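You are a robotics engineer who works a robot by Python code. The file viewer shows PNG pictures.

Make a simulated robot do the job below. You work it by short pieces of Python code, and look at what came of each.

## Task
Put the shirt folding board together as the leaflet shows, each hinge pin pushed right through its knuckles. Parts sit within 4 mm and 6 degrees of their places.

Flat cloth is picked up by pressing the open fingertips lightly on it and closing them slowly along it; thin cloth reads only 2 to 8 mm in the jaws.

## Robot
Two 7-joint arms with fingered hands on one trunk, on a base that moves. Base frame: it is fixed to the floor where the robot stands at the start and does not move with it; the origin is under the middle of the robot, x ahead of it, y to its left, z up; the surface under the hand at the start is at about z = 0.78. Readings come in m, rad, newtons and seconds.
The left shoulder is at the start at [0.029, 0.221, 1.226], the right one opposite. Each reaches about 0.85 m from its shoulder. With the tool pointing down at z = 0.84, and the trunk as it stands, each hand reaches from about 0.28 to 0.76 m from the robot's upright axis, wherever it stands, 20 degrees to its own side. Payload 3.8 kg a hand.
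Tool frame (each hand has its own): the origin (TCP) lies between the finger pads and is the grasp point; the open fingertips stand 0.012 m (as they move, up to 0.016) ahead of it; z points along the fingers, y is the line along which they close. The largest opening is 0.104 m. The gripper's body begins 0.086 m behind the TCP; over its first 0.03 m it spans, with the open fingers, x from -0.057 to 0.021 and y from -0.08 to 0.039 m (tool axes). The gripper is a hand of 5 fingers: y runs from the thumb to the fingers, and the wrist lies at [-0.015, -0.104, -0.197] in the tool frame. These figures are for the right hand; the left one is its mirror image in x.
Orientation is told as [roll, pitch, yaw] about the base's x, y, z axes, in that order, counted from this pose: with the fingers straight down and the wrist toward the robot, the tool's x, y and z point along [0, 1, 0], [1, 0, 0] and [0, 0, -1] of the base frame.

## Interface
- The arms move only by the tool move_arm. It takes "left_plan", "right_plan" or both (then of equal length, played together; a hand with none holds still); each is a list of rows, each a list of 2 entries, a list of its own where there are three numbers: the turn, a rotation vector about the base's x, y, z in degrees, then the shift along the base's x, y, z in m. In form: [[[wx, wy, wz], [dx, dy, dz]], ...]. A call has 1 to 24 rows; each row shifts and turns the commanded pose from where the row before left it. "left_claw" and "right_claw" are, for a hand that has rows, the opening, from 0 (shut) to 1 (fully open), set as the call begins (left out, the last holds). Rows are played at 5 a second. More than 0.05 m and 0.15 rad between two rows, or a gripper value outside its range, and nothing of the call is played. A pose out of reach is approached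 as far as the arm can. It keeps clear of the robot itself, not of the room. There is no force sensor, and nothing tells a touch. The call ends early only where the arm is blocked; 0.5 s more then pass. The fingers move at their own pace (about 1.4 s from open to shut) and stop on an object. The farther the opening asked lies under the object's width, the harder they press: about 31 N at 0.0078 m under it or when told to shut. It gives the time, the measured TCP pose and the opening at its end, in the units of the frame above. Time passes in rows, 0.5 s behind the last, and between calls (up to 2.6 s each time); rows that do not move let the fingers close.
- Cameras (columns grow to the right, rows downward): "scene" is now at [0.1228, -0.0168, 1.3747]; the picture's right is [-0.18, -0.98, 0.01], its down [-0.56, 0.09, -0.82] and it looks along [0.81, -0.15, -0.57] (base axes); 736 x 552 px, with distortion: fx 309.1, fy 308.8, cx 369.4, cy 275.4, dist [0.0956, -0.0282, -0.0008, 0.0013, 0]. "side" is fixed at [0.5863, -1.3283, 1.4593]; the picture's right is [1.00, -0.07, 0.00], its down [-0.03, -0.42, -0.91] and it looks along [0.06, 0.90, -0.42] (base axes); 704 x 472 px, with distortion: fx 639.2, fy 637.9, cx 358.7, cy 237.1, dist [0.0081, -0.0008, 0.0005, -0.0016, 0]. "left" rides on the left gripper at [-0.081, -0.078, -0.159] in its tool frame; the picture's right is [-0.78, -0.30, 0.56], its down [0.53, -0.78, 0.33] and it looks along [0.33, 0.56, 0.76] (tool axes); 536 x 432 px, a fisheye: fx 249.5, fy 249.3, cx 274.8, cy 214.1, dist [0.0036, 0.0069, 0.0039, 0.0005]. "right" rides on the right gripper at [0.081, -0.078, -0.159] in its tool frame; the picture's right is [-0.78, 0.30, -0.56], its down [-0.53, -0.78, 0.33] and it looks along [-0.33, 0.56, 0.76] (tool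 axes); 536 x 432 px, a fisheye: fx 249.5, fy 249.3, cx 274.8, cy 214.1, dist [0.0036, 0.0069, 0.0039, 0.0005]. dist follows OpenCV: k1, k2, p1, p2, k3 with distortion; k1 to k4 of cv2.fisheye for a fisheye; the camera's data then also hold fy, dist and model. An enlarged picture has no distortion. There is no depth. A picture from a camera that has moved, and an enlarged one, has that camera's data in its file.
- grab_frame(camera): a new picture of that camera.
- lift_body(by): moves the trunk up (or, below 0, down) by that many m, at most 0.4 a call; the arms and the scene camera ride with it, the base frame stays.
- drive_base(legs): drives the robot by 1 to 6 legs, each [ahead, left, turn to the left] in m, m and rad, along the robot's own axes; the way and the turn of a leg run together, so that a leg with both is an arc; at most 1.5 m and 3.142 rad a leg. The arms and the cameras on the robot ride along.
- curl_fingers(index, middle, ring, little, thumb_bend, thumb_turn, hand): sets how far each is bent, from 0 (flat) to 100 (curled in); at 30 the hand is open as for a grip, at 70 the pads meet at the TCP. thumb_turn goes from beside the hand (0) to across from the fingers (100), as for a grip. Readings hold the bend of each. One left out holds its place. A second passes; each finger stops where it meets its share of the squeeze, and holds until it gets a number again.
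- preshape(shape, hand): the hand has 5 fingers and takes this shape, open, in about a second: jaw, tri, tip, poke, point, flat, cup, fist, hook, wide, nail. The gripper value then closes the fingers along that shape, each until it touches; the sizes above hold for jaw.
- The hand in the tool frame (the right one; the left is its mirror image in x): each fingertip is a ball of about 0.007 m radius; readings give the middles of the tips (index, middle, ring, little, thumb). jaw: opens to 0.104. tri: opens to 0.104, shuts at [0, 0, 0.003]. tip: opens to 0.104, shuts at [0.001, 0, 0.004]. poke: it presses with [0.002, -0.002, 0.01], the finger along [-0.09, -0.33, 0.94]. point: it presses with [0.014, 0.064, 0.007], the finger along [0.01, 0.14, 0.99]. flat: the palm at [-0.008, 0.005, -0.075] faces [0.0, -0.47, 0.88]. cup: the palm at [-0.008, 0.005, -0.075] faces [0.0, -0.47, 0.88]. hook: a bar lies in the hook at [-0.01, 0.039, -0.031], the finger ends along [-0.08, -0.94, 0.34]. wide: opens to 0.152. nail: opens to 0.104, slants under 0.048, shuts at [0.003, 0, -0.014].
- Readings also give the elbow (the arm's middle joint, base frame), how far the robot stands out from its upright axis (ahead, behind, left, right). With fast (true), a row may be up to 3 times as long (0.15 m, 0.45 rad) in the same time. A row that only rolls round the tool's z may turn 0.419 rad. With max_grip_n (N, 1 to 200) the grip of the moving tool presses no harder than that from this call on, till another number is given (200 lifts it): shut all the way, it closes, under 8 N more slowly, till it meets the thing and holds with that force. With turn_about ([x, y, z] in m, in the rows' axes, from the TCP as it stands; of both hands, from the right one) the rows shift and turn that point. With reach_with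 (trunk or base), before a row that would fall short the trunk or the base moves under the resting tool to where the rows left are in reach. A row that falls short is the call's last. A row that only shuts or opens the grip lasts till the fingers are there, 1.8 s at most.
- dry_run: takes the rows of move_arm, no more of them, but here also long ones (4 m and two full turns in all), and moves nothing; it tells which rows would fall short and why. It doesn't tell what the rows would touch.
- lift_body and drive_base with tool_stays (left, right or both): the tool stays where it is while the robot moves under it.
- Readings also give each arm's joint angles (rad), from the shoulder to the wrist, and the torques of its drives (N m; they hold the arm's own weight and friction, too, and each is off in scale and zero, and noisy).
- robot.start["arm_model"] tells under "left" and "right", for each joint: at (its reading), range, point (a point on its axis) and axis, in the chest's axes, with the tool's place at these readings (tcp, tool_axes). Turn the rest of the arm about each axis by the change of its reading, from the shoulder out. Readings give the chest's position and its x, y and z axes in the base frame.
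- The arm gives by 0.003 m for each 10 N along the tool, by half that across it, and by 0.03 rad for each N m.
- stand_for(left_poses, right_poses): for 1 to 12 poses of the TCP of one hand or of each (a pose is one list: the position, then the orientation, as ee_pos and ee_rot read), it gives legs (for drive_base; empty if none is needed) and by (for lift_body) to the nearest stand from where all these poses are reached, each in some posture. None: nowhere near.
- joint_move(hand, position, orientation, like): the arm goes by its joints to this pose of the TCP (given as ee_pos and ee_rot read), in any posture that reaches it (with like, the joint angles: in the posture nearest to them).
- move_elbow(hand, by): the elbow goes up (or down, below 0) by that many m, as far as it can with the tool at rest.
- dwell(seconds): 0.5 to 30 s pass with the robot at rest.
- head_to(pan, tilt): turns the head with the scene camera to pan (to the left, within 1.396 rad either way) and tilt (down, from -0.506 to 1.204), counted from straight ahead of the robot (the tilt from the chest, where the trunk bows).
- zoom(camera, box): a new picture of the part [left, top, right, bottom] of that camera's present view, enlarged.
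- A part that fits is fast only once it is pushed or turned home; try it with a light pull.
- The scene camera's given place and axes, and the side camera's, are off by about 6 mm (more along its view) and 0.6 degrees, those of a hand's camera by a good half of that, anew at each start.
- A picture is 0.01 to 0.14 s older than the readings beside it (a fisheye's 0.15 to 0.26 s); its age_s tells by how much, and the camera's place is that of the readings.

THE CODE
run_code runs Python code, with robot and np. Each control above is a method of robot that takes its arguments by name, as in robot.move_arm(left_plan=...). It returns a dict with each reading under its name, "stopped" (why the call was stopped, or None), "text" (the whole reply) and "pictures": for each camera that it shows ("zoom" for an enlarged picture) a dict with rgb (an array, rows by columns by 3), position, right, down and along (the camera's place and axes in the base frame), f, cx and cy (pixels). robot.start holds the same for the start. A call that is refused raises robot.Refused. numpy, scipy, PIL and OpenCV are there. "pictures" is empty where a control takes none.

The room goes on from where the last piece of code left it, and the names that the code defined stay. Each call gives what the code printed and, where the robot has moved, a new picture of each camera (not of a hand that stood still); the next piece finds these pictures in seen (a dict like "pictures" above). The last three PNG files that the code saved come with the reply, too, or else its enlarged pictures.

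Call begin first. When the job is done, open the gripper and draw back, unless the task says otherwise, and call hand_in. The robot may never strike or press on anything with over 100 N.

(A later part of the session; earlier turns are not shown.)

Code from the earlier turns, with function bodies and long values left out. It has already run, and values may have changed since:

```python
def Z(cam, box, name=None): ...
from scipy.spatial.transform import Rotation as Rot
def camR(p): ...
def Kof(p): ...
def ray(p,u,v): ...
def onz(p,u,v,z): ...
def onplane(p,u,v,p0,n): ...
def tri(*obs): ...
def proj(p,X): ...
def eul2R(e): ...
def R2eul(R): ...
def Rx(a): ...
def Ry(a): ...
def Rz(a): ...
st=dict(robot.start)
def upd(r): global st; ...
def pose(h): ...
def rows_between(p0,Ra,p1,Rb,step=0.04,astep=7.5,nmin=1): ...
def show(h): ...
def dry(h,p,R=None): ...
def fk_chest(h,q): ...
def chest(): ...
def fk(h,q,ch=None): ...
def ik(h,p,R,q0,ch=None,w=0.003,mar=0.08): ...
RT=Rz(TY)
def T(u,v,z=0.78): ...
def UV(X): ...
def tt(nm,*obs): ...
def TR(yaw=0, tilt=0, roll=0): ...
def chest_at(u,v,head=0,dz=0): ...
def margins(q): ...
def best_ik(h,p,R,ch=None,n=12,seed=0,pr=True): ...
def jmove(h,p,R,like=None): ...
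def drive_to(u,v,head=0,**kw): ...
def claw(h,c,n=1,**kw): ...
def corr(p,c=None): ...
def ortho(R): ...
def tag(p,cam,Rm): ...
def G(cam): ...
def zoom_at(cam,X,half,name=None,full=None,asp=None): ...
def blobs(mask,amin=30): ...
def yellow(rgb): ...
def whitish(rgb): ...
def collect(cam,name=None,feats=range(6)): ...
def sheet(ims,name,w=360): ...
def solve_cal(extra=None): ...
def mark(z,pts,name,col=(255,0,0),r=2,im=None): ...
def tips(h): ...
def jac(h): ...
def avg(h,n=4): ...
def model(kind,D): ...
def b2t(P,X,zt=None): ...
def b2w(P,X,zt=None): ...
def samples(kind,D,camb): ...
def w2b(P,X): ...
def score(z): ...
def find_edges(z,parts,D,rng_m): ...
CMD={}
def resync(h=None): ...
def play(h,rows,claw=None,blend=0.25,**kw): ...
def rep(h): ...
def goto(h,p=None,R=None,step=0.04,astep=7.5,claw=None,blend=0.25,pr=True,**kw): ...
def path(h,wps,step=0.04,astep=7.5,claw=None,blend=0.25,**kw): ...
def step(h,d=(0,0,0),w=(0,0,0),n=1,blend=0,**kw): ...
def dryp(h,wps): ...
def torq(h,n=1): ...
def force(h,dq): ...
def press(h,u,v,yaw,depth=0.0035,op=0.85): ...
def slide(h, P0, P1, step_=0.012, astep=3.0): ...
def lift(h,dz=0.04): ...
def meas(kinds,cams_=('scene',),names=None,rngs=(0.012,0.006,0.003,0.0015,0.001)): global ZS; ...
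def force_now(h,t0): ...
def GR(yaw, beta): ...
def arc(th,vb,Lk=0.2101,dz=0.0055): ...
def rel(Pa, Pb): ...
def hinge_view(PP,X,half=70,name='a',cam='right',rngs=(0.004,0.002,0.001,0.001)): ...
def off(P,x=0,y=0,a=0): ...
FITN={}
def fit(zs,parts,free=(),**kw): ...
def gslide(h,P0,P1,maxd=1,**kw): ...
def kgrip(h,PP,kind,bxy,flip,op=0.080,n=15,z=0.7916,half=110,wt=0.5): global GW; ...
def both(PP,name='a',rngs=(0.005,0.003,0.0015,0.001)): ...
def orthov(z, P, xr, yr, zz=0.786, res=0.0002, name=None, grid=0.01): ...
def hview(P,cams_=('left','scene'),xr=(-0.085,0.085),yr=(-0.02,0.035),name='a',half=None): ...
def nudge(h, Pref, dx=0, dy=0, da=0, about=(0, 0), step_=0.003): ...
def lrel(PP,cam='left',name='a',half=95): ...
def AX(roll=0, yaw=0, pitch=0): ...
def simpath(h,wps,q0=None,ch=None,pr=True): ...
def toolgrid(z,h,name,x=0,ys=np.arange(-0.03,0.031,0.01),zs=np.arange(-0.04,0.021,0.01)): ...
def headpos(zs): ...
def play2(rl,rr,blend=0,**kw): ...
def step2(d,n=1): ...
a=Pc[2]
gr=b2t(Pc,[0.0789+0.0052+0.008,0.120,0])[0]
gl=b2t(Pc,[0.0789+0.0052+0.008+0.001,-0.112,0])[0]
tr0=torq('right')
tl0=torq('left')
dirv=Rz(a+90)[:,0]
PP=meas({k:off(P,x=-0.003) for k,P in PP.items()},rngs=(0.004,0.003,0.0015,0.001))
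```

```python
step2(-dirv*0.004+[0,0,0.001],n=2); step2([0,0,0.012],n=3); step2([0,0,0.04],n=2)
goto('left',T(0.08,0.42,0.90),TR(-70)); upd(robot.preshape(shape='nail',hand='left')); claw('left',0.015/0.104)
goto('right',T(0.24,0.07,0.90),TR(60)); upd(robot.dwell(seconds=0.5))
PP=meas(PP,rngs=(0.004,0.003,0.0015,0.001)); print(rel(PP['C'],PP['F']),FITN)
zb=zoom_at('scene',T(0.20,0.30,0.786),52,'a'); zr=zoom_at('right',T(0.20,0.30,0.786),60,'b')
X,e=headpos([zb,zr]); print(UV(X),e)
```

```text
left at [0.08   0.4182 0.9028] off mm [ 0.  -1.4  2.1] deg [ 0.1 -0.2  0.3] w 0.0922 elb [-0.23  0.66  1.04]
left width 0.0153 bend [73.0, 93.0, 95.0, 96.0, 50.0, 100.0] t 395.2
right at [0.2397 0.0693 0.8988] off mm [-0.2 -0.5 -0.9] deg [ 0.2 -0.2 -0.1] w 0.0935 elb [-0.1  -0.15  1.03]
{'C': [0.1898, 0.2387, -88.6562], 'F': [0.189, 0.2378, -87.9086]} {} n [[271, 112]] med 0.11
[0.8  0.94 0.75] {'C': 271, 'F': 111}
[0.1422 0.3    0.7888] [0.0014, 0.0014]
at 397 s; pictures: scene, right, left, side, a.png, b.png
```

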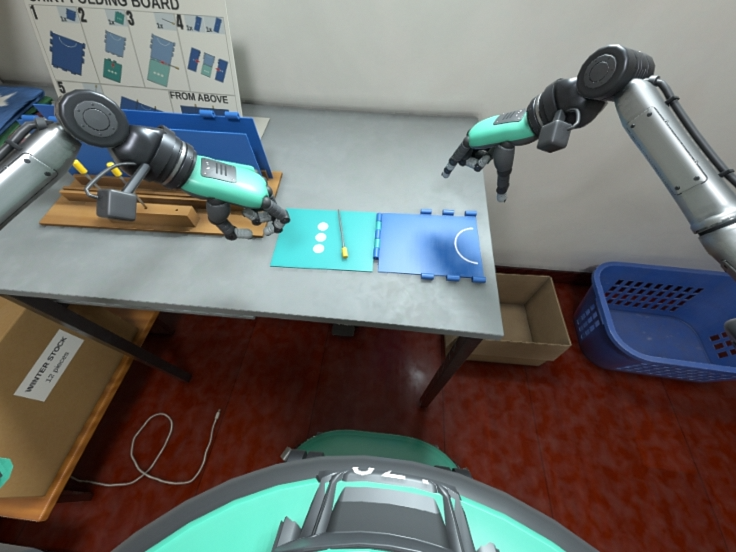

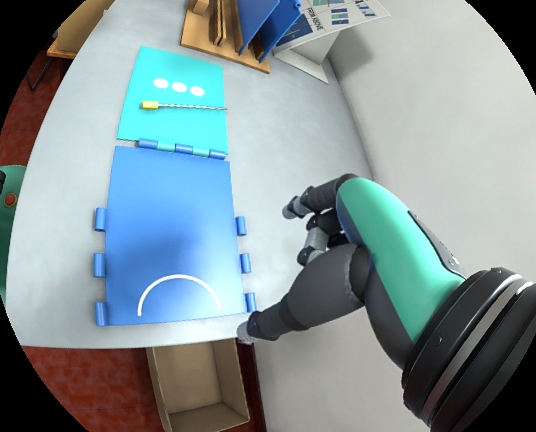

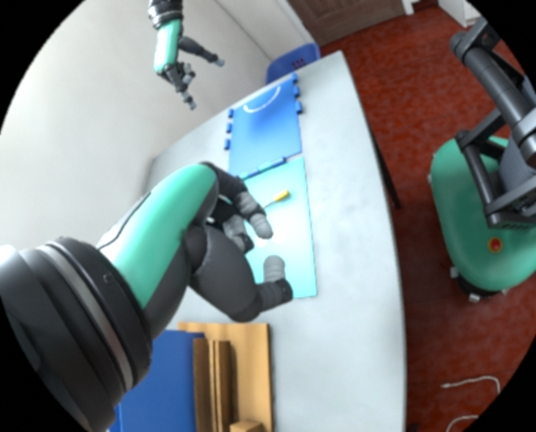

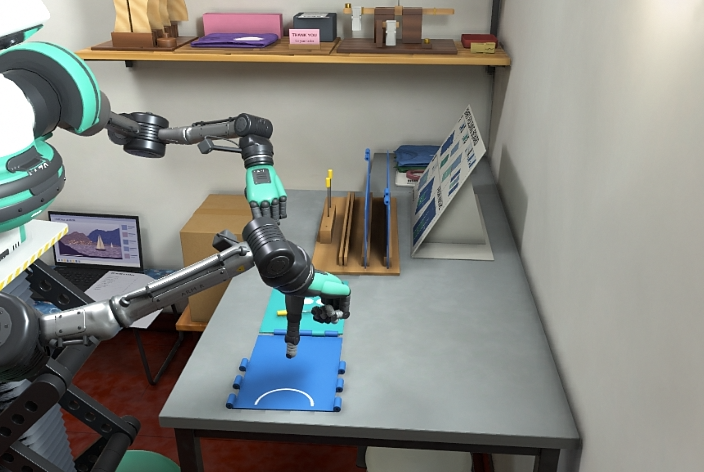

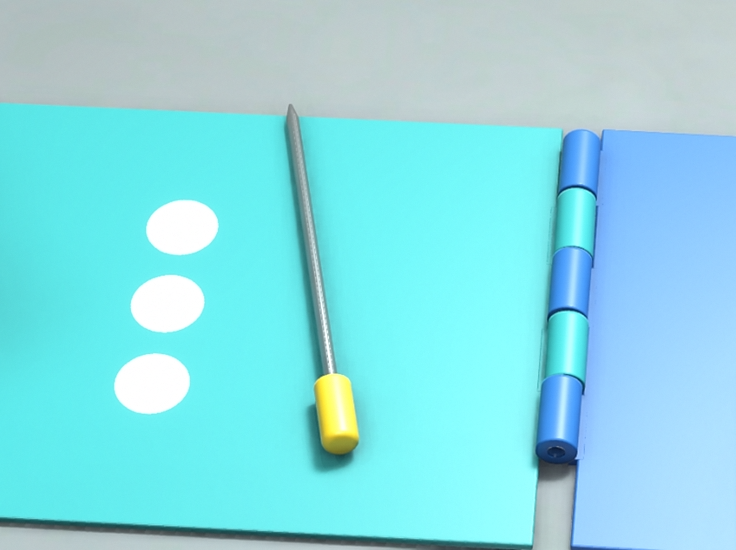

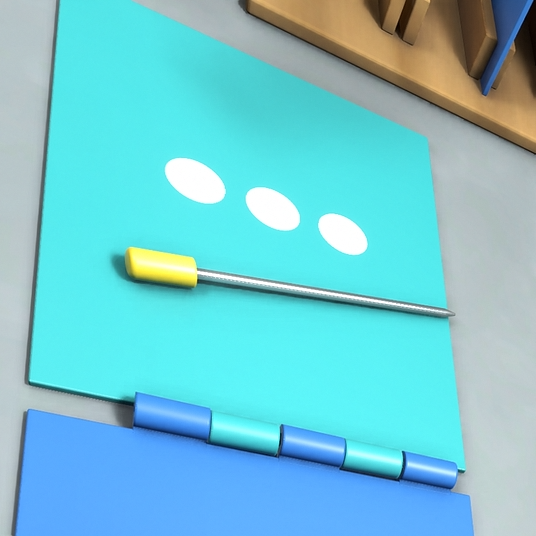

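```python
def nailpick(h,pnk,ptip,dist,zsurf,flip=-90):
    pd=(ptip-pnk)/np.linalg.norm(ptip-pnk); ang=np.degrees(np.arctan2(*(pd@RT)[[1,0]])); gpt=pnk+pd*dist; print('pin angle',ang,UV(gpt))
    R=TR(ang+flip); tg=gpt+R[:,0]*(0.003 if h=='left' else -0.003); tg[2]=zsurf+0.02
    goto(h,tg+[0,0,0.04],R,claw=0.015/0.104,max_grip_n=5,pr=False); goto(h,tg,R,step=0.015,pr=False); claw(h,0.015/0.104)
    tg[2]=zsurf-0.001; goto(h,tg,R,step=0.006); step(h,(0,0,-0.001)); step(h,(0,0,-0.001)); t0=torq(h,2)
    for i in range(8):
        step(h,(0,0,-0.001)); f=force_now(h,t0); print(UV(pose(h)[0]),UV(CMD[h][0])[2].round(4),f)
        if f[2]>2.3: break
    zoom_at('scene',gpt,45,'a')
    claw(h,0.0,max_grip_n=5); claw(h,0.0); step(h,(0,0,0.008)); step(h,(0,0,0.008)); upd(robot.dwell(seconds=3)); print(st[h+'_fingertips'][0],st[h+'_fingertips'][4]); return gpt
ptip=onz(zb,290,104,0.7845); pnk=onz(zb,332,381,0.788); print(UV(ptip),UV(pnk),np.linalg.norm(ptip-pnk))
goto('right',T(0.26,0.05,0.88),TR(65))
gpt=nailpick('left',pnk,ptip,0.024,0.783)
zb=zoom_at('scene',gpt+RT@[0.03,0,0.01],50,'b'); zr=zoom_at('right',gpt+RT@[0.03,0,0.01],60,'c')
X,e=headpos([zb,zr]); print(UV(X),e)
```

```text
[0.268  0.334  0.7845] [0.1569 0.3038 0.788 ] 0.11518132795563502
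right at [0.2603 0.049  0.8796] off mm [ 0.2 -0.8 -0.3] deg [ 0.1 -0.2  0. ] w 0.0935 elb [-0.08 -0.14  1.03]
pin angle 15.211080466965086 [0.18   0.3101 0.7873]
left width 0.0156 bend [73.0, 93.0, 95.0, 96.0, 50.0, 100.0] t 401.2
left at [0.1844 0.3096 0.7824] off mm [ 1.1 -1.   0.3] deg [-0.  -0.1  0.1] w 0.0156 elb [-0.14  0.54  0.98]
[0.1857 0.3108 0.7782] 0.7791 [-0.9  0.2 -0.1]
[0.1837 0.3101 0.7783] 0.7781 [-0.6 -0.2 -0.2]
[0.184  0.3101 0.778 ] 0.7771 [ 1.4 -0.5 -0.9]
[0.1841 0.3084 0.7761] 0.7761 [-1.   0.4  1.7]
[0.1844 0.3082 0.776 ] 0.7751 [-2.   0.3  3.9]
left width 0.0021 bend [76.0, 93.0, 95.0, 96.0, 50.0, 100.0] t 407.7
left width 0.001 bend [76.0, 96.0, 98.0, 99.0, 50.0, 100.0] t 408.4
[-0.0054, 0.004, -0.0147] [-0.0033, -0.008, -0.0157]
[0.1426 0.3015 0.7959] [0.0014, 0.0014]
at 413 s; pictures: scene, right, left, side, a.png, b.png, c.png
```

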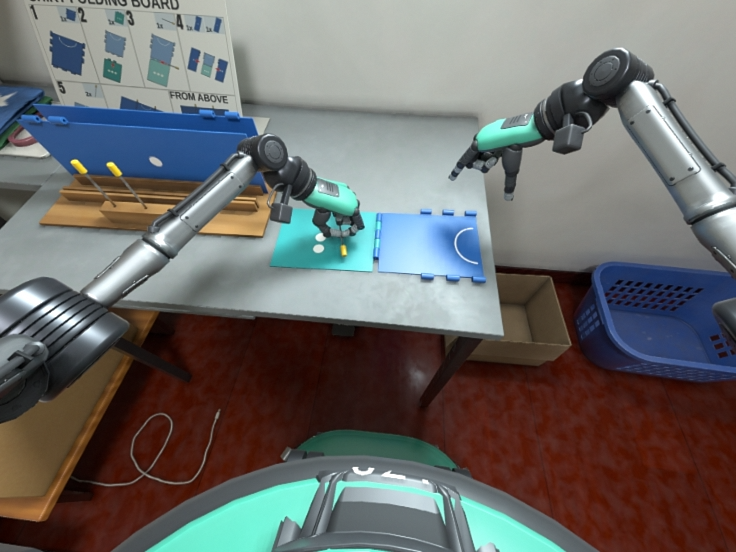

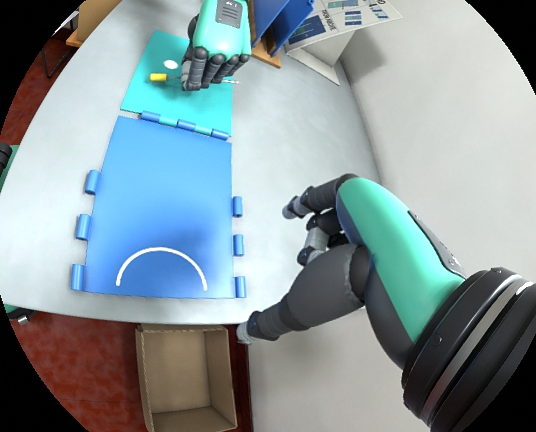

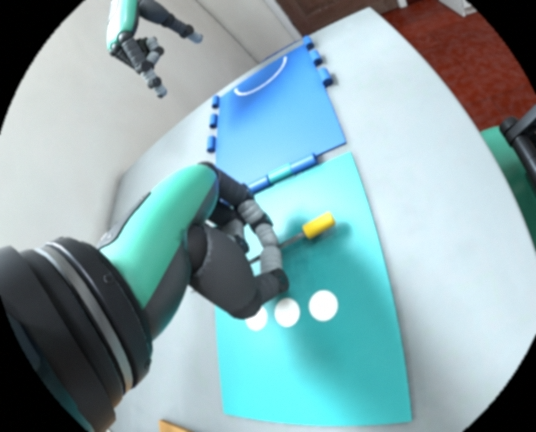

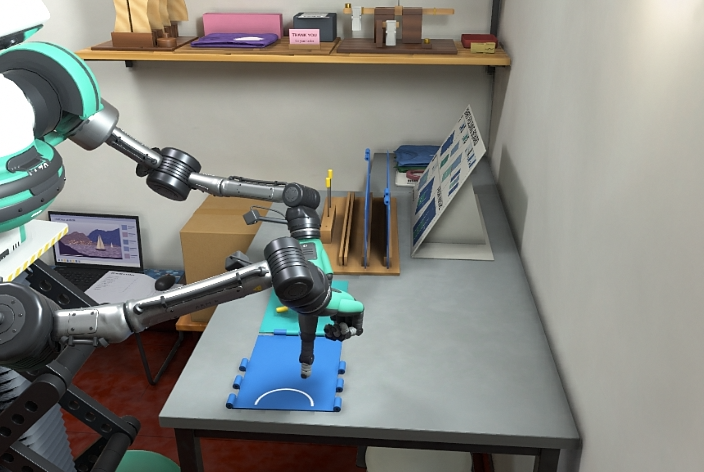

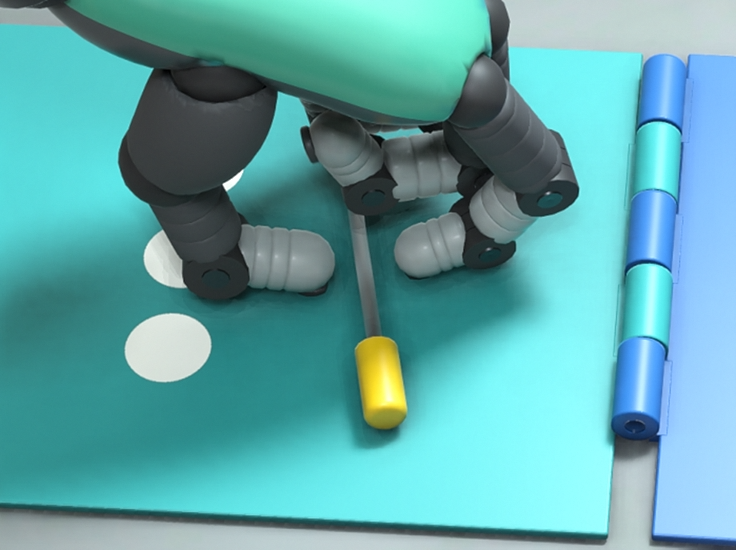

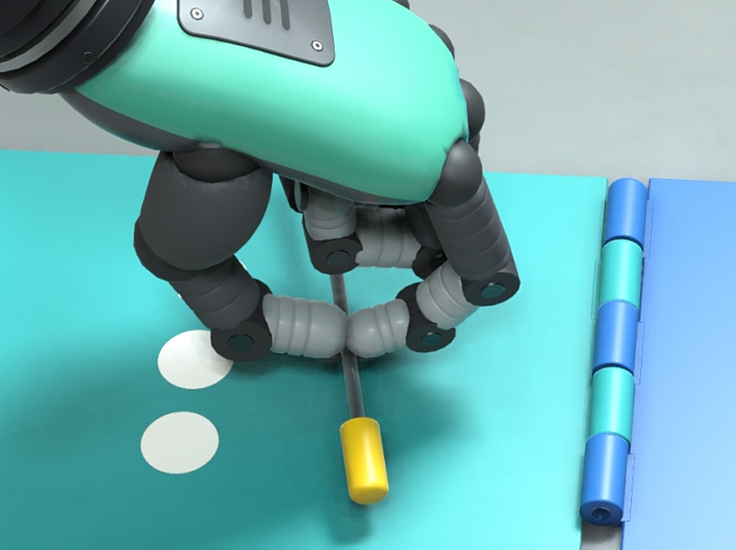

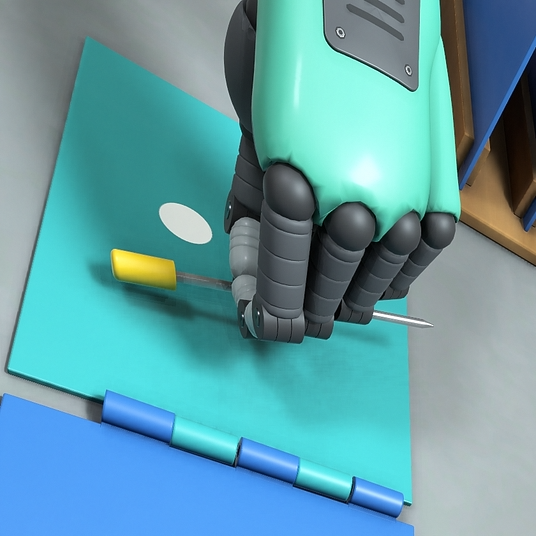

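```python
def ray_sphere(z,u,v,c,r,near):
    o,d=ray(z,u,v); b=d@(o-c); disc=b*b-((o-c)@(o-c)-r*r); ts=[-b-np.sqrt(max(disc,0)),-b+np.sqrt(max(disc,0))]
    return min((o+t*d for t in ts),key=lambda p:np.linalg.norm(p-near))
def shaft_plane(z,p1,p2):
    o,d1=ray(z,*p1); _,d2=ray(z,*p2); n=np.cross(d1,d2); return o,n/np.linalg.norm(n)
o1,n1=shaft_plane(zb,(365,461),(339,278)); o2,n2=shaft_plane(zr,(143,269),(434,325))
dpin=np.cross(n1,n2); dpin/=np.linalg.norm(dpin); dpin*=np.sign(dpin@RT[:,0]); print('dir',dpin@RT)
pl,Rl=pose('left'); HC=(X-pl)@Rl; DP=dpin@Rl; print('tool head',HC,'dir',DP,'tip',HC+DP*0.1275)
def pin_pose(tip,dirw,R_ref):
    # tool pose that puts the pin tip at tip, along dirw, closest to R_ref
    d0=R_ref@DP; axv=np.cross(d0,dirw); Rn=Rot.from_rotvec(axv/np.linalg.norm(axv)*np.arcsin(np.linalg.norm(axv))).as_matrix()@R_ref
    return tip-Rn@(HC+DP*0.1275),Rn
Pc=PP['C']; MOUTH=b2w(Pc,[0.0497,0,0.006])[0]; HD=(b2w(Pc,[-1,0,0])-b2w(Pc,[0,0,0]))[0]
p,R=pin_pose(MOUTH-HD*0.015+[0,0,0.02],HD,TR(-88)); print(UV(p),np.degrees(R2eul(R)))
goto('left',CMD['left'][0]+[0,0,0.02],step=0.008)
goto('left',p+[0,0,0.015],R,step=0.012,astep=3); goto('left',p-[0,0,0.008],R,step=0.008)
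goto('right',T(0.29,0.12,0.87),TR(65)); upd(robot.dwell(seconds=0.5))
zb=zoom_at('scene',MOUTH-HD*0.05,55,'a'); zr=zoom_at('right',MOUTH-HD*0.04,80,'b'); zc=zoom_at('side',MOUTH-HD*0.05,58,'c')
```

```text
dir [0.9584 0.2563 0.1256]
tool head [-0.0415 -0.0031 -0.0045] dir [ 0.9922  0.0047 -0.1246] tip [ 0.085  -0.0025 -0.0204]
[0.0383 0.2323 0.7964] [ -7.1568   0.0579 -96.537 ]
left at [0.1844 0.3108 0.8108] off mm [ 0.8  0.2 -0.2] deg [ 0.1 -0.   0. ] w 0.0 elb [-0.13  0.55  0.99]
left at [0.0375 0.2319 0.8103] off mm [-0.6 -0.4 -0.8] deg [ 0.  -0.1  0.2] w 0.0 elb [-0.17  0.55  0.96]
left at [0.0392 0.232  0.7876] off mm [ 0.7 -0.2 -0.6] deg [0.1 0.1 0.2] w 0.0 elb [-0.17  0.55  0.96]
right at [0.2911 0.1193 0.8711] off mm [ 0.8 -0.5  0.8] deg [-0.2 -0.   0. ] w 0.0935 elb [-0.05 -0.08  1.05]
at 419 s; pictures: scene, right, left, side, a.png, b.png, c.png
```

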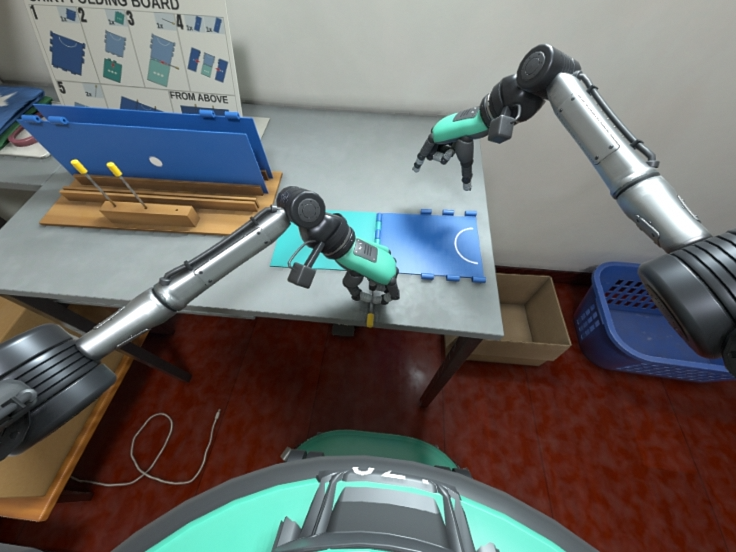

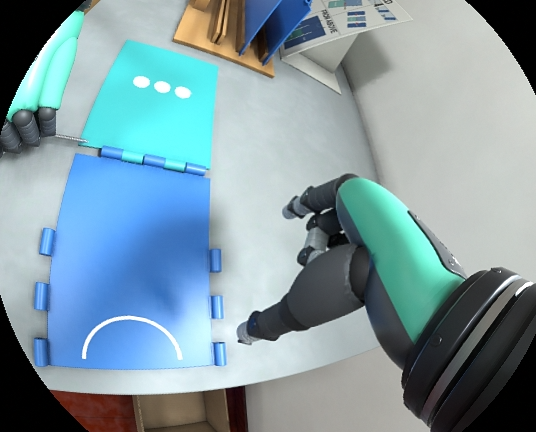

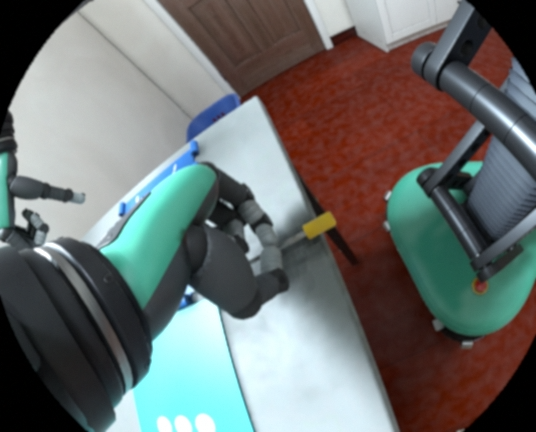

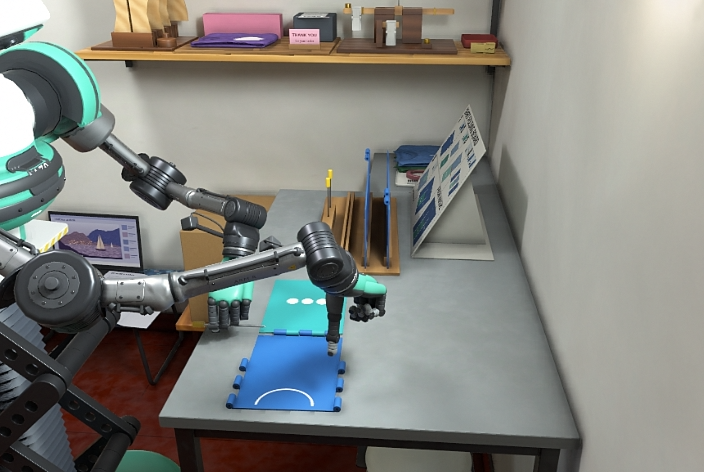

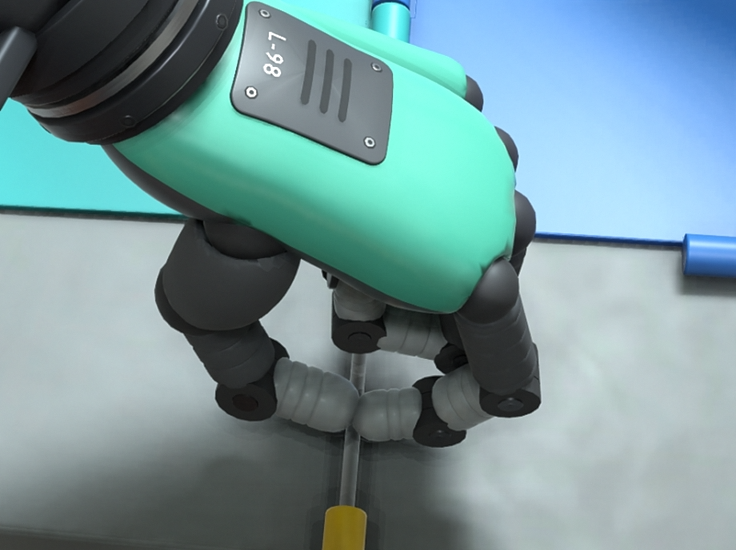

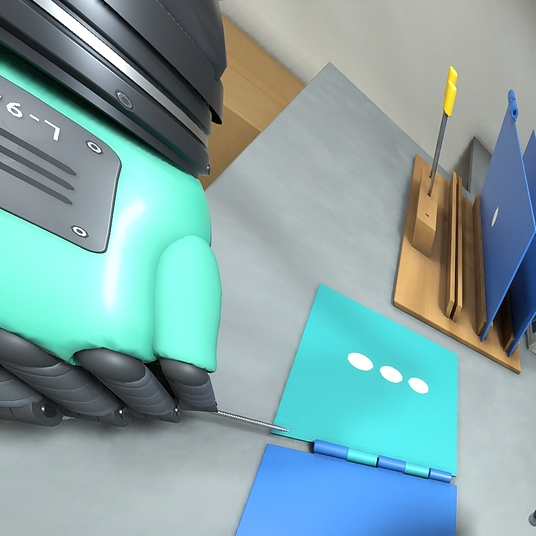

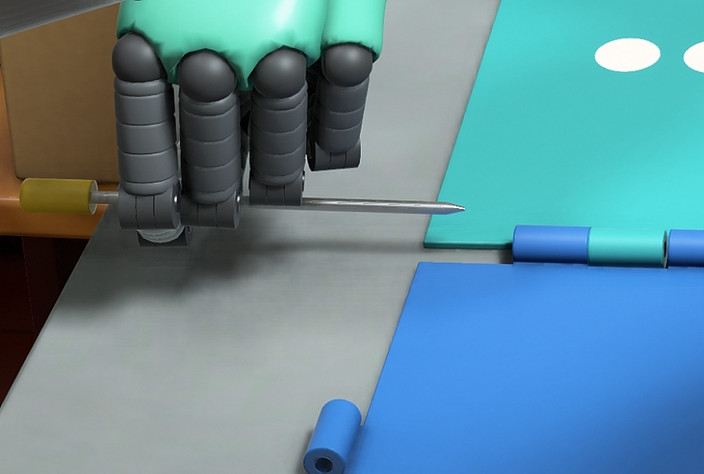

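```python
zr=zoom_at('right',MOUTH,40,'b'); zb=zoom_at('scene',MOUTH-HD*0.12,45,'a')
zc=zoom_at('side',MOUTH-HD*0.05,58,'c')
X,e=headpos([zb,zc]); print('head (board)',w2b(Pc,X),e)
print(proj(zr,MOUTH),proj(zc,MOUTH),proj(zr,MOUTH+HD*0.048),proj(zc,MOUTH+HD*0.048))
```

```text
head (board) [0.1921 0.0004 0.018 ] [0.0002, 0.0002]
[[318.982 299.733]] [[514.669  241.4402]] [[537.7737 353.4797]] [[668.8114 246.4377]]
at 419 s; pictures: b.png, a.png, c.png
```

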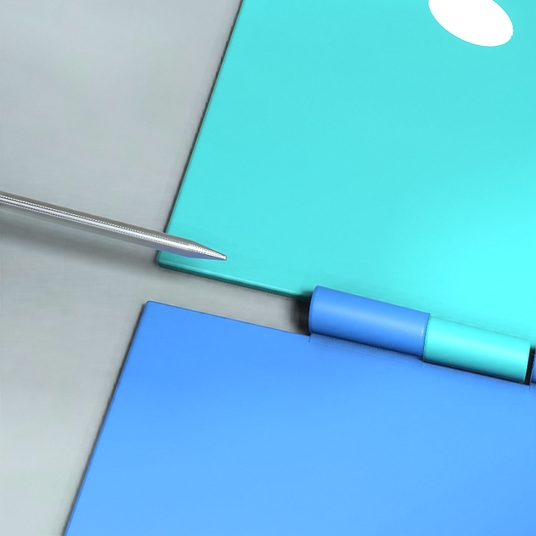

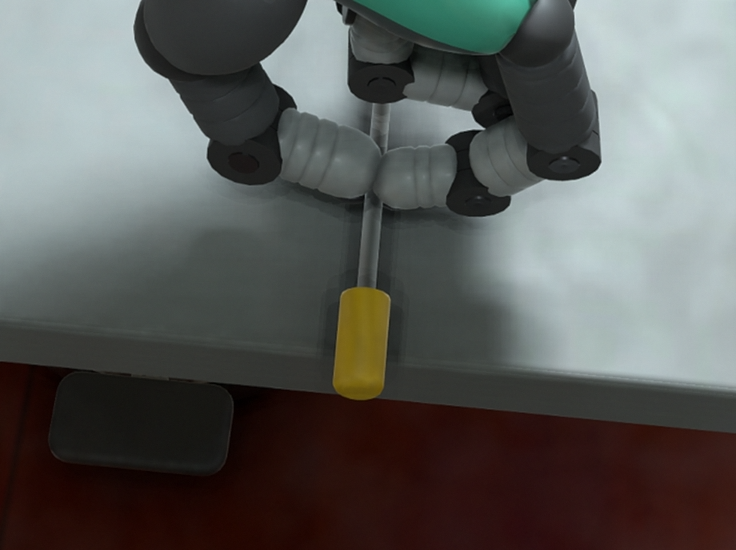

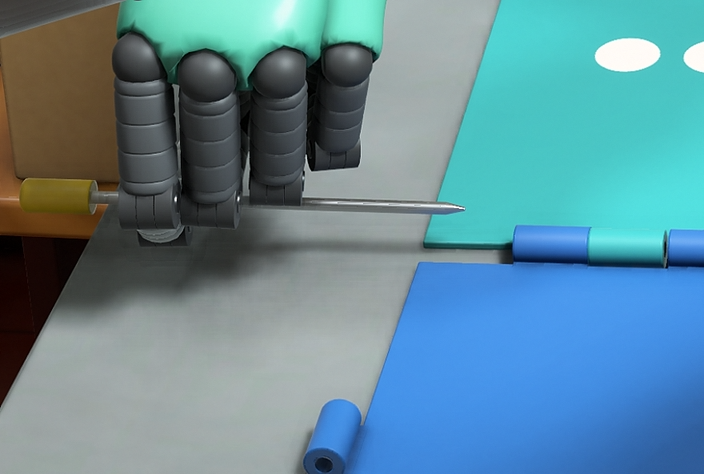

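```python
Tp,e1=tri((zr,227,258),(zc,466,209)); Mo,e2=tri((zr,314,310),(zc,514.5,244.5))
print('tip',w2b(Pc,Tp),e1,'mouth',w2b(Pc,Mo),e2,'tip-mouth mm',(w2b(Pc,Tp)-w2b(Pc,Mo))*1000)
tipw=MOUTH+(Tp-Mo); dnow=(tipw-X)/np.linalg.norm(tipw-X); print('dir error deg',np.degrees(np.cross(dnow,HD))@RT,np.linalg.norm(tipw-X))
t0=torq('left')
d=(MOUTH-HD*0.012)-tipw; goto('left',CMD['left'][0]+d*[1,1,0.6],step=0.004,blend=0); goto('left',CMD['left'][0]+d*[0,0,0.4],step=0.002,blend=0); print(force_now('left',t0))
goto('left',CMD['left'][0]+HD*0.007,step=0.003,blend=0); upd(robot.dwell(seconds=0.5))
zr=zoom_at('right',MOUTH,40,'b'); zb=zoom_at('scene',MOUTH-HD*0.12,45); zc=zoom_at('side',MOUTH-HD*0.05,58,'c')
X,e=headpos([zb,zc]); print('head (board)',w2b(Pc,X),e)
```

```text
tip [0.0639 0.0038 0.0199] [0.0005, 0.0005] mouth [0.0494 0.0043 0.0077] [0.0004, 0.0004] tip-mouth mm [14.559  -0.4721 12.1732]
dir error deg [-0.0018  0.0753 -0.3895] 0.12784823203237694
left at [0.0402 0.2312 0.7795] off mm [-0.9 -0.6 -1.4] deg [ 0.   0.1 -0.3] w 0.0 elb [-0.17  0.55  0.96]
left at [0.0408 0.2317 0.7755] off mm [-0.3 -0.1 -0.5] deg [-0.  -0.  -0.3] w 0.0 elb [-0.18  0.55  0.95]
[-0.4  0.5  0.7]
left at [0.0477 0.2321 0.7754] off mm [-0.4  0.1 -0.6] deg [ 0.   0.1 -0.3] w 0.0 elb [-0.17  0.54  0.96]
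head (board) [0.1827 0.0006 0.0063] [0.0003, 0.0003]
at 422 s; pictures: scene, left, side, b.png, c.png
```

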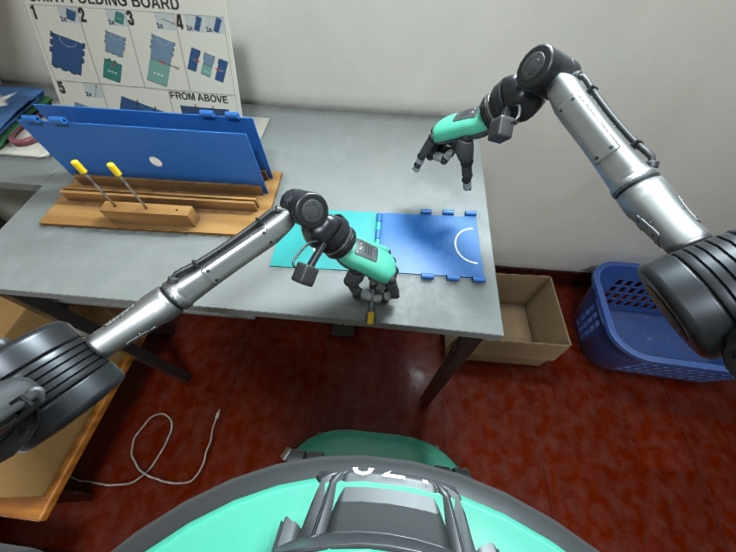

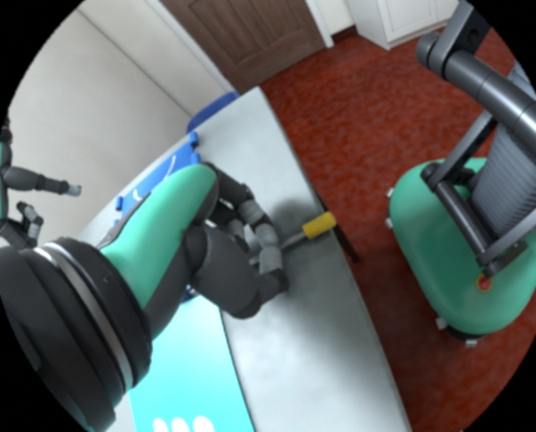

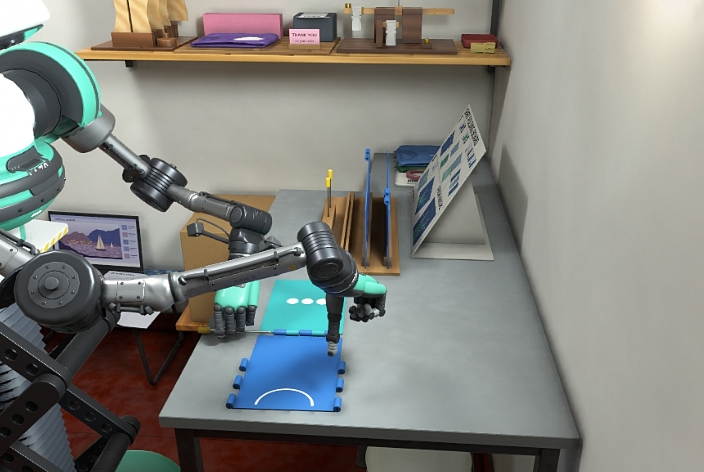

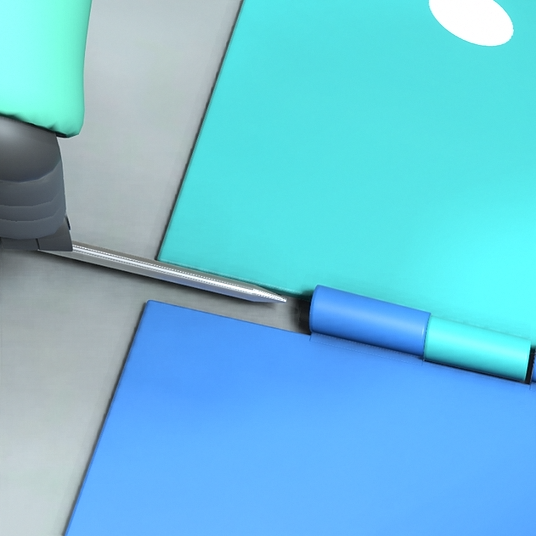

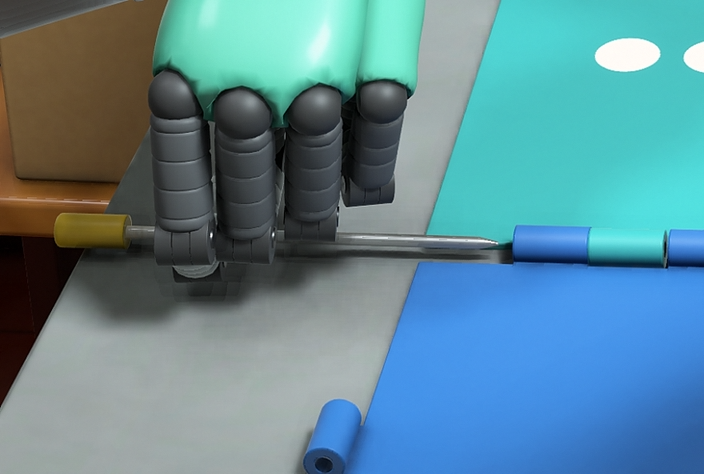

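```python
def feed(h,dist,dirw,st_=0.002,dz=0):
    goto(h,CMD[h][0]+dirw*dist+[0,0,dz],step=st_,blend=0); upd(robot.dwell(seconds=0.5))
def pinview(names=('b','c')):
    global zr,zb,zc,X
    zr=zoom_at('right',MOUTH+HD*0.02,50,names[0]); zb=zoom_at('scene',MOUTH-HD*0.09,45); zc=zoom_at('side',MOUTH-HD*0.03,58,names[1])
    X,e=headpos([zb,zc]); print('head (board) mm',(w2b(Pc,X)*1000).round(1),e)
feed('left',0.008,HD); pinview(('a','a'))
feed('left',0.010,HD); pinview(); print(force_now('left',t0))
P2=meas(PP,('side',),rngs=(0.004,0.002,0.001)); print(rel(P2['C'],P2['F']))
```

```text
left at [0.0551 0.2316 0.7754] off mm [-0.9 -0.6 -0.6] deg [ 0.  -0.  -0.3] w 0.0 elb [-0.16  0.54  0.96]
head (board) mm [174.9   0.8   6.6] [0.0002, 0.0002]
left at [0.0664 0.2324 0.7746] off mm [ 0.4 -0.1 -1.4] deg [ 0.   0.1 -0.3] w 0.0 elb [-0.16  0.54  0.96]
head (board) mm [164.    1.5   6.6] [0.0001, 0.0001]
[ 0.3 -0.5 -1.6]
{'C': [0.1899, 0.2382, -88.4902], 'F': [0.1899, 0.2365, -87.831]} {} n [[266, 135]] med 0.16
[0.02 1.68 0.66]
at 426 s; pictures: scene, left, side, a.png, b.png, c.png
```

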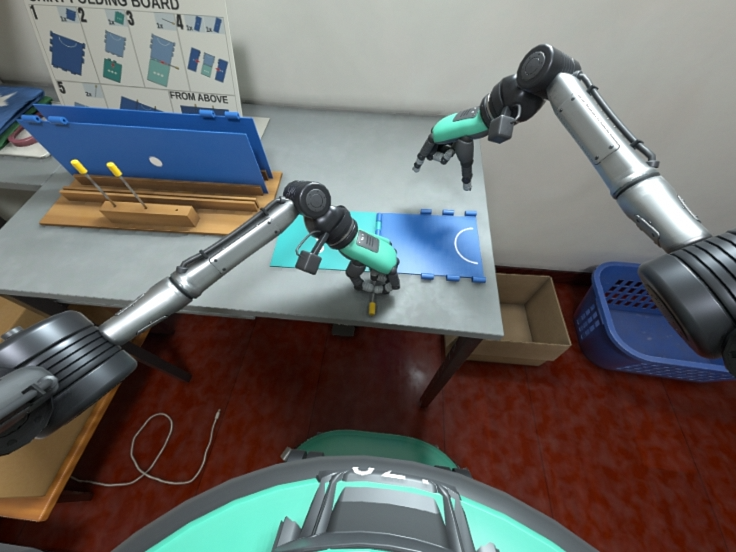

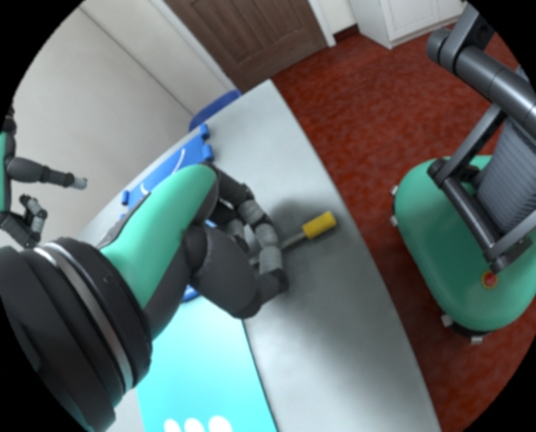

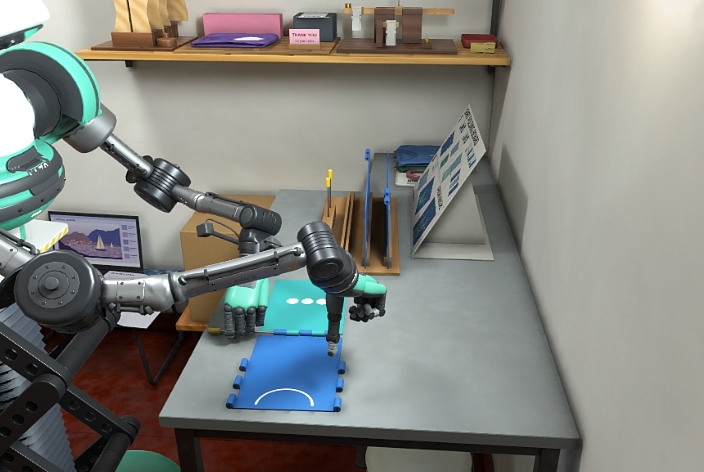

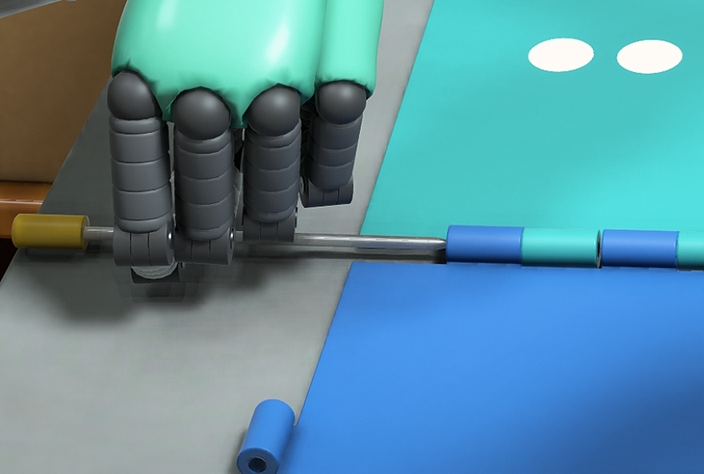

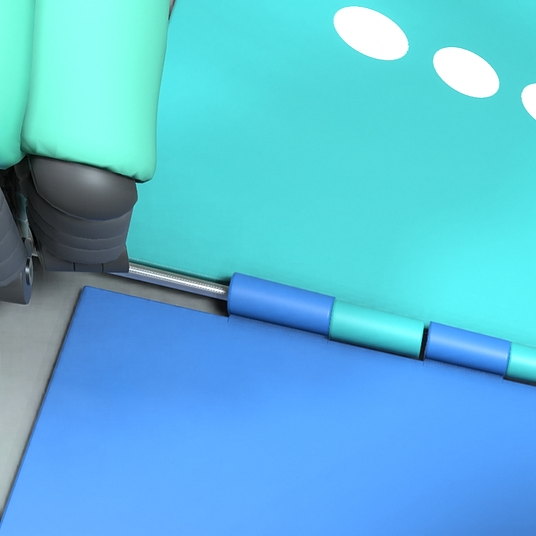

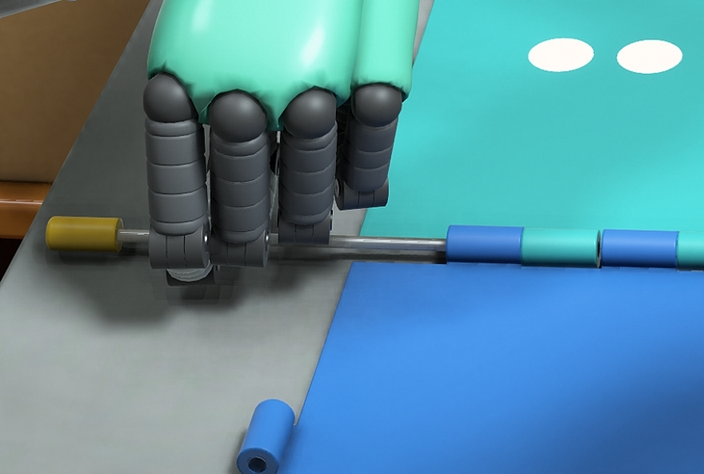

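```python
LAT=np.cross([0,0,1.],HD)
for i,dd in enumerate([0.012,0.011,0.011]):
    hb_=w2b(Pc,X); goto('left',CMD['left'][0]+HD*dd+LAT*np.clip(hb_[1]-0.0003,-0.001,0.001)*0.6,step=0.002,blend=0); upd(robot.dwell(seconds=0.5)); pinview()
    P2=meas(PP,('side',),rngs=(0.004,0.002,0.001))
    if abs(P2['C'][0]-0.1899)>0.002: print('board moved'); break
```

```text
left at [0.0777 0.2341 0.7759] off mm [-0.4  0.8 -0.1] deg [ 0.  -0.  -0.3] w 0.0 elb [-0.15  0.53  0.96]
head (board) mm [152.6   0.2   6.6] [0.0001, 0.0001]
{'C': [0.1898, 0.2381, -88.4743], 'F': [0.1898, 0.2364, -87.9762]} {} n [[264, 85]] med 0.14
left at [0.0897 0.2331 0.776 ] off mm [ 0.6 -0.4 -0. ] deg [-0.   0.1 -0.3] w 0.0 elb [-0.15  0.52  0.96]
head (board) mm [141.9   0.3   6.6] [0.0001, 0.0001]
{'C': [0.1899, 0.2381, -88.4881], 'F': [0.1898, 0.2365, -87.946]} {} n [[265, 76]] med 0.14
left at [0.0991 0.2332 0.7755] off mm [-0.9 -0.5 -0.5] deg [ 0.   0.1 -0.3] w 0.0 elb [-0.14  0.52  0.97]
head (board) mm [130.7  -0.9   6.4] [0.0, 0.0]
{'C': [0.1899, 0.2382, -88.4996], 'F': [0.1899, 0.2367, -87.8295]} {} n [[264, 85]] med 0.15
at 432 s; pictures: scene, left, side, b.png, c.png
```

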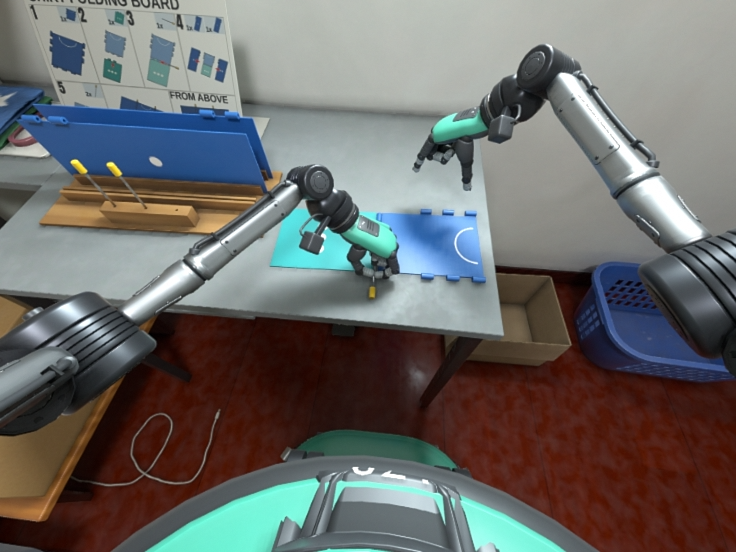

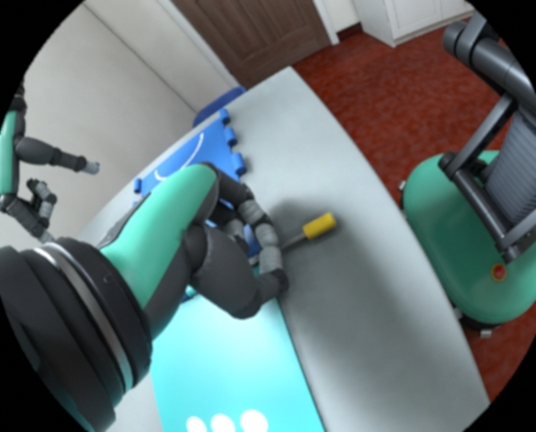

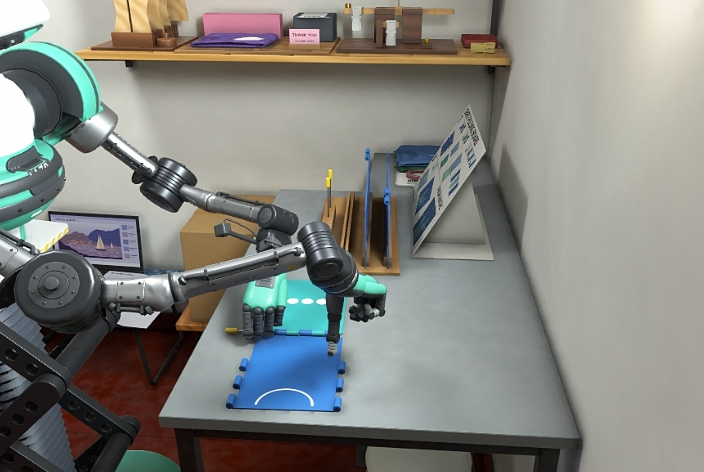

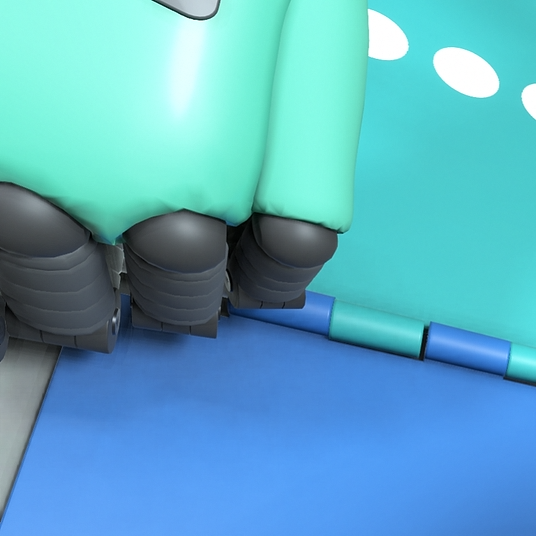

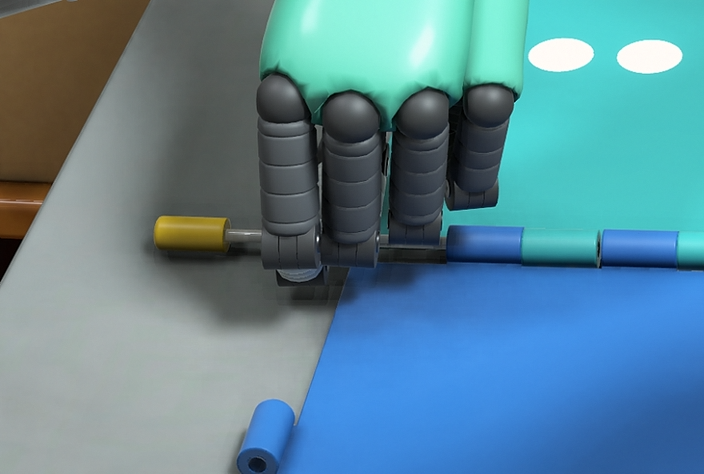

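```python
claw('left',0.017/0.104); upd(robot.dwell(seconds=0.5)); pinview(('a','a'))
lift('left',0.05)
upd(robot.preshape(shape='tip',hand='left')); claw('left',1.0); upd(robot.dwell(seconds=0.5))
Pc=meas(PP,('side',),rngs=(0.004,0.002,0.001))['C']*0+Pc
pinview(('a','a'))
def thumb_pose(h,ball,yaw,tilt=-20):
    R=TR(yaw,tilt); return np.array(ball)-R@np.array(st[h+'_fingertips'][4]),R
print(st['left_fingertips'])
hb_=w2b(Pc,X); ball=b2w(Pc,[hb_[0]+0.012+0.007+0.006,0,0.0088])[0]
p,R=thumb_pose('left',ball,Pc[2]+90)
goto('left',p+[0,0,0.05],R); goto('left',p+[0,0,0.008],R,step=0.012); goto('left',p,R,step=0.003); upd(robot.dwell(seconds=0.5))
print('thumb',w2b(Pc,tips('left')[4])*1000)
zb=zoom_at('left',ball,60,'a'); zc=zoom_at('side',MOUTH-HD*0.04,58,'c'); zr=zoom_at('right',MOUTH-HD*0.03,70,'b')
```

```text
left width 0.017 bend [72.0, 93.0, 96.0, 97.0, 50.0, 100.0] t 433.9
head (board) mm [130.6  -1.1   5.5] [0.0, 0.0]
left width 0.104 bend [30.0, 93.0, 95.0, 96.0, 30.0, 97.0] t 437.3
{'C': [0.1899, 0.2382, -88.5041], 'F': [0.1896, 0.2365, -88.0331]} {} n [[265, 93]] med 0.14
head (board) mm [130.6  -1.2   5.5] [0.0, 0.0]
[[0.0002, 0.059, 0.001], [0.0084, -0.0043, -0.0479], [0.0249, -0.0068, -0.0548], [0.0363, -0.0096, -0.0633], [0.0001, -0.0584, 0.0015]]
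left at [0.0864 0.2359 0.8592] off mm [-1.6 -0.3 -0.7] deg [-0.2 -0.2 -0.1] w 0.104 elb [-0.3   0.46  0.89]
left at [0.088  0.2376 0.8179] off mm [-0.4  1.  -0.2] deg [-0.1 -0.1  0. ] w 0.104 elb [-0.31  0.47  0.89]
left at [0.0889 0.2358 0.8108] off mm [ 0.2 -0.4  0.5] deg [-0.1 -0.2 -0.2] w 0.104 elb [-0.31  0.47  0.9 ]
thumb [155.8774  -0.2968   9.3485]
at 443 s; pictures: scene, left, side, a.png, c.png, b.png
```

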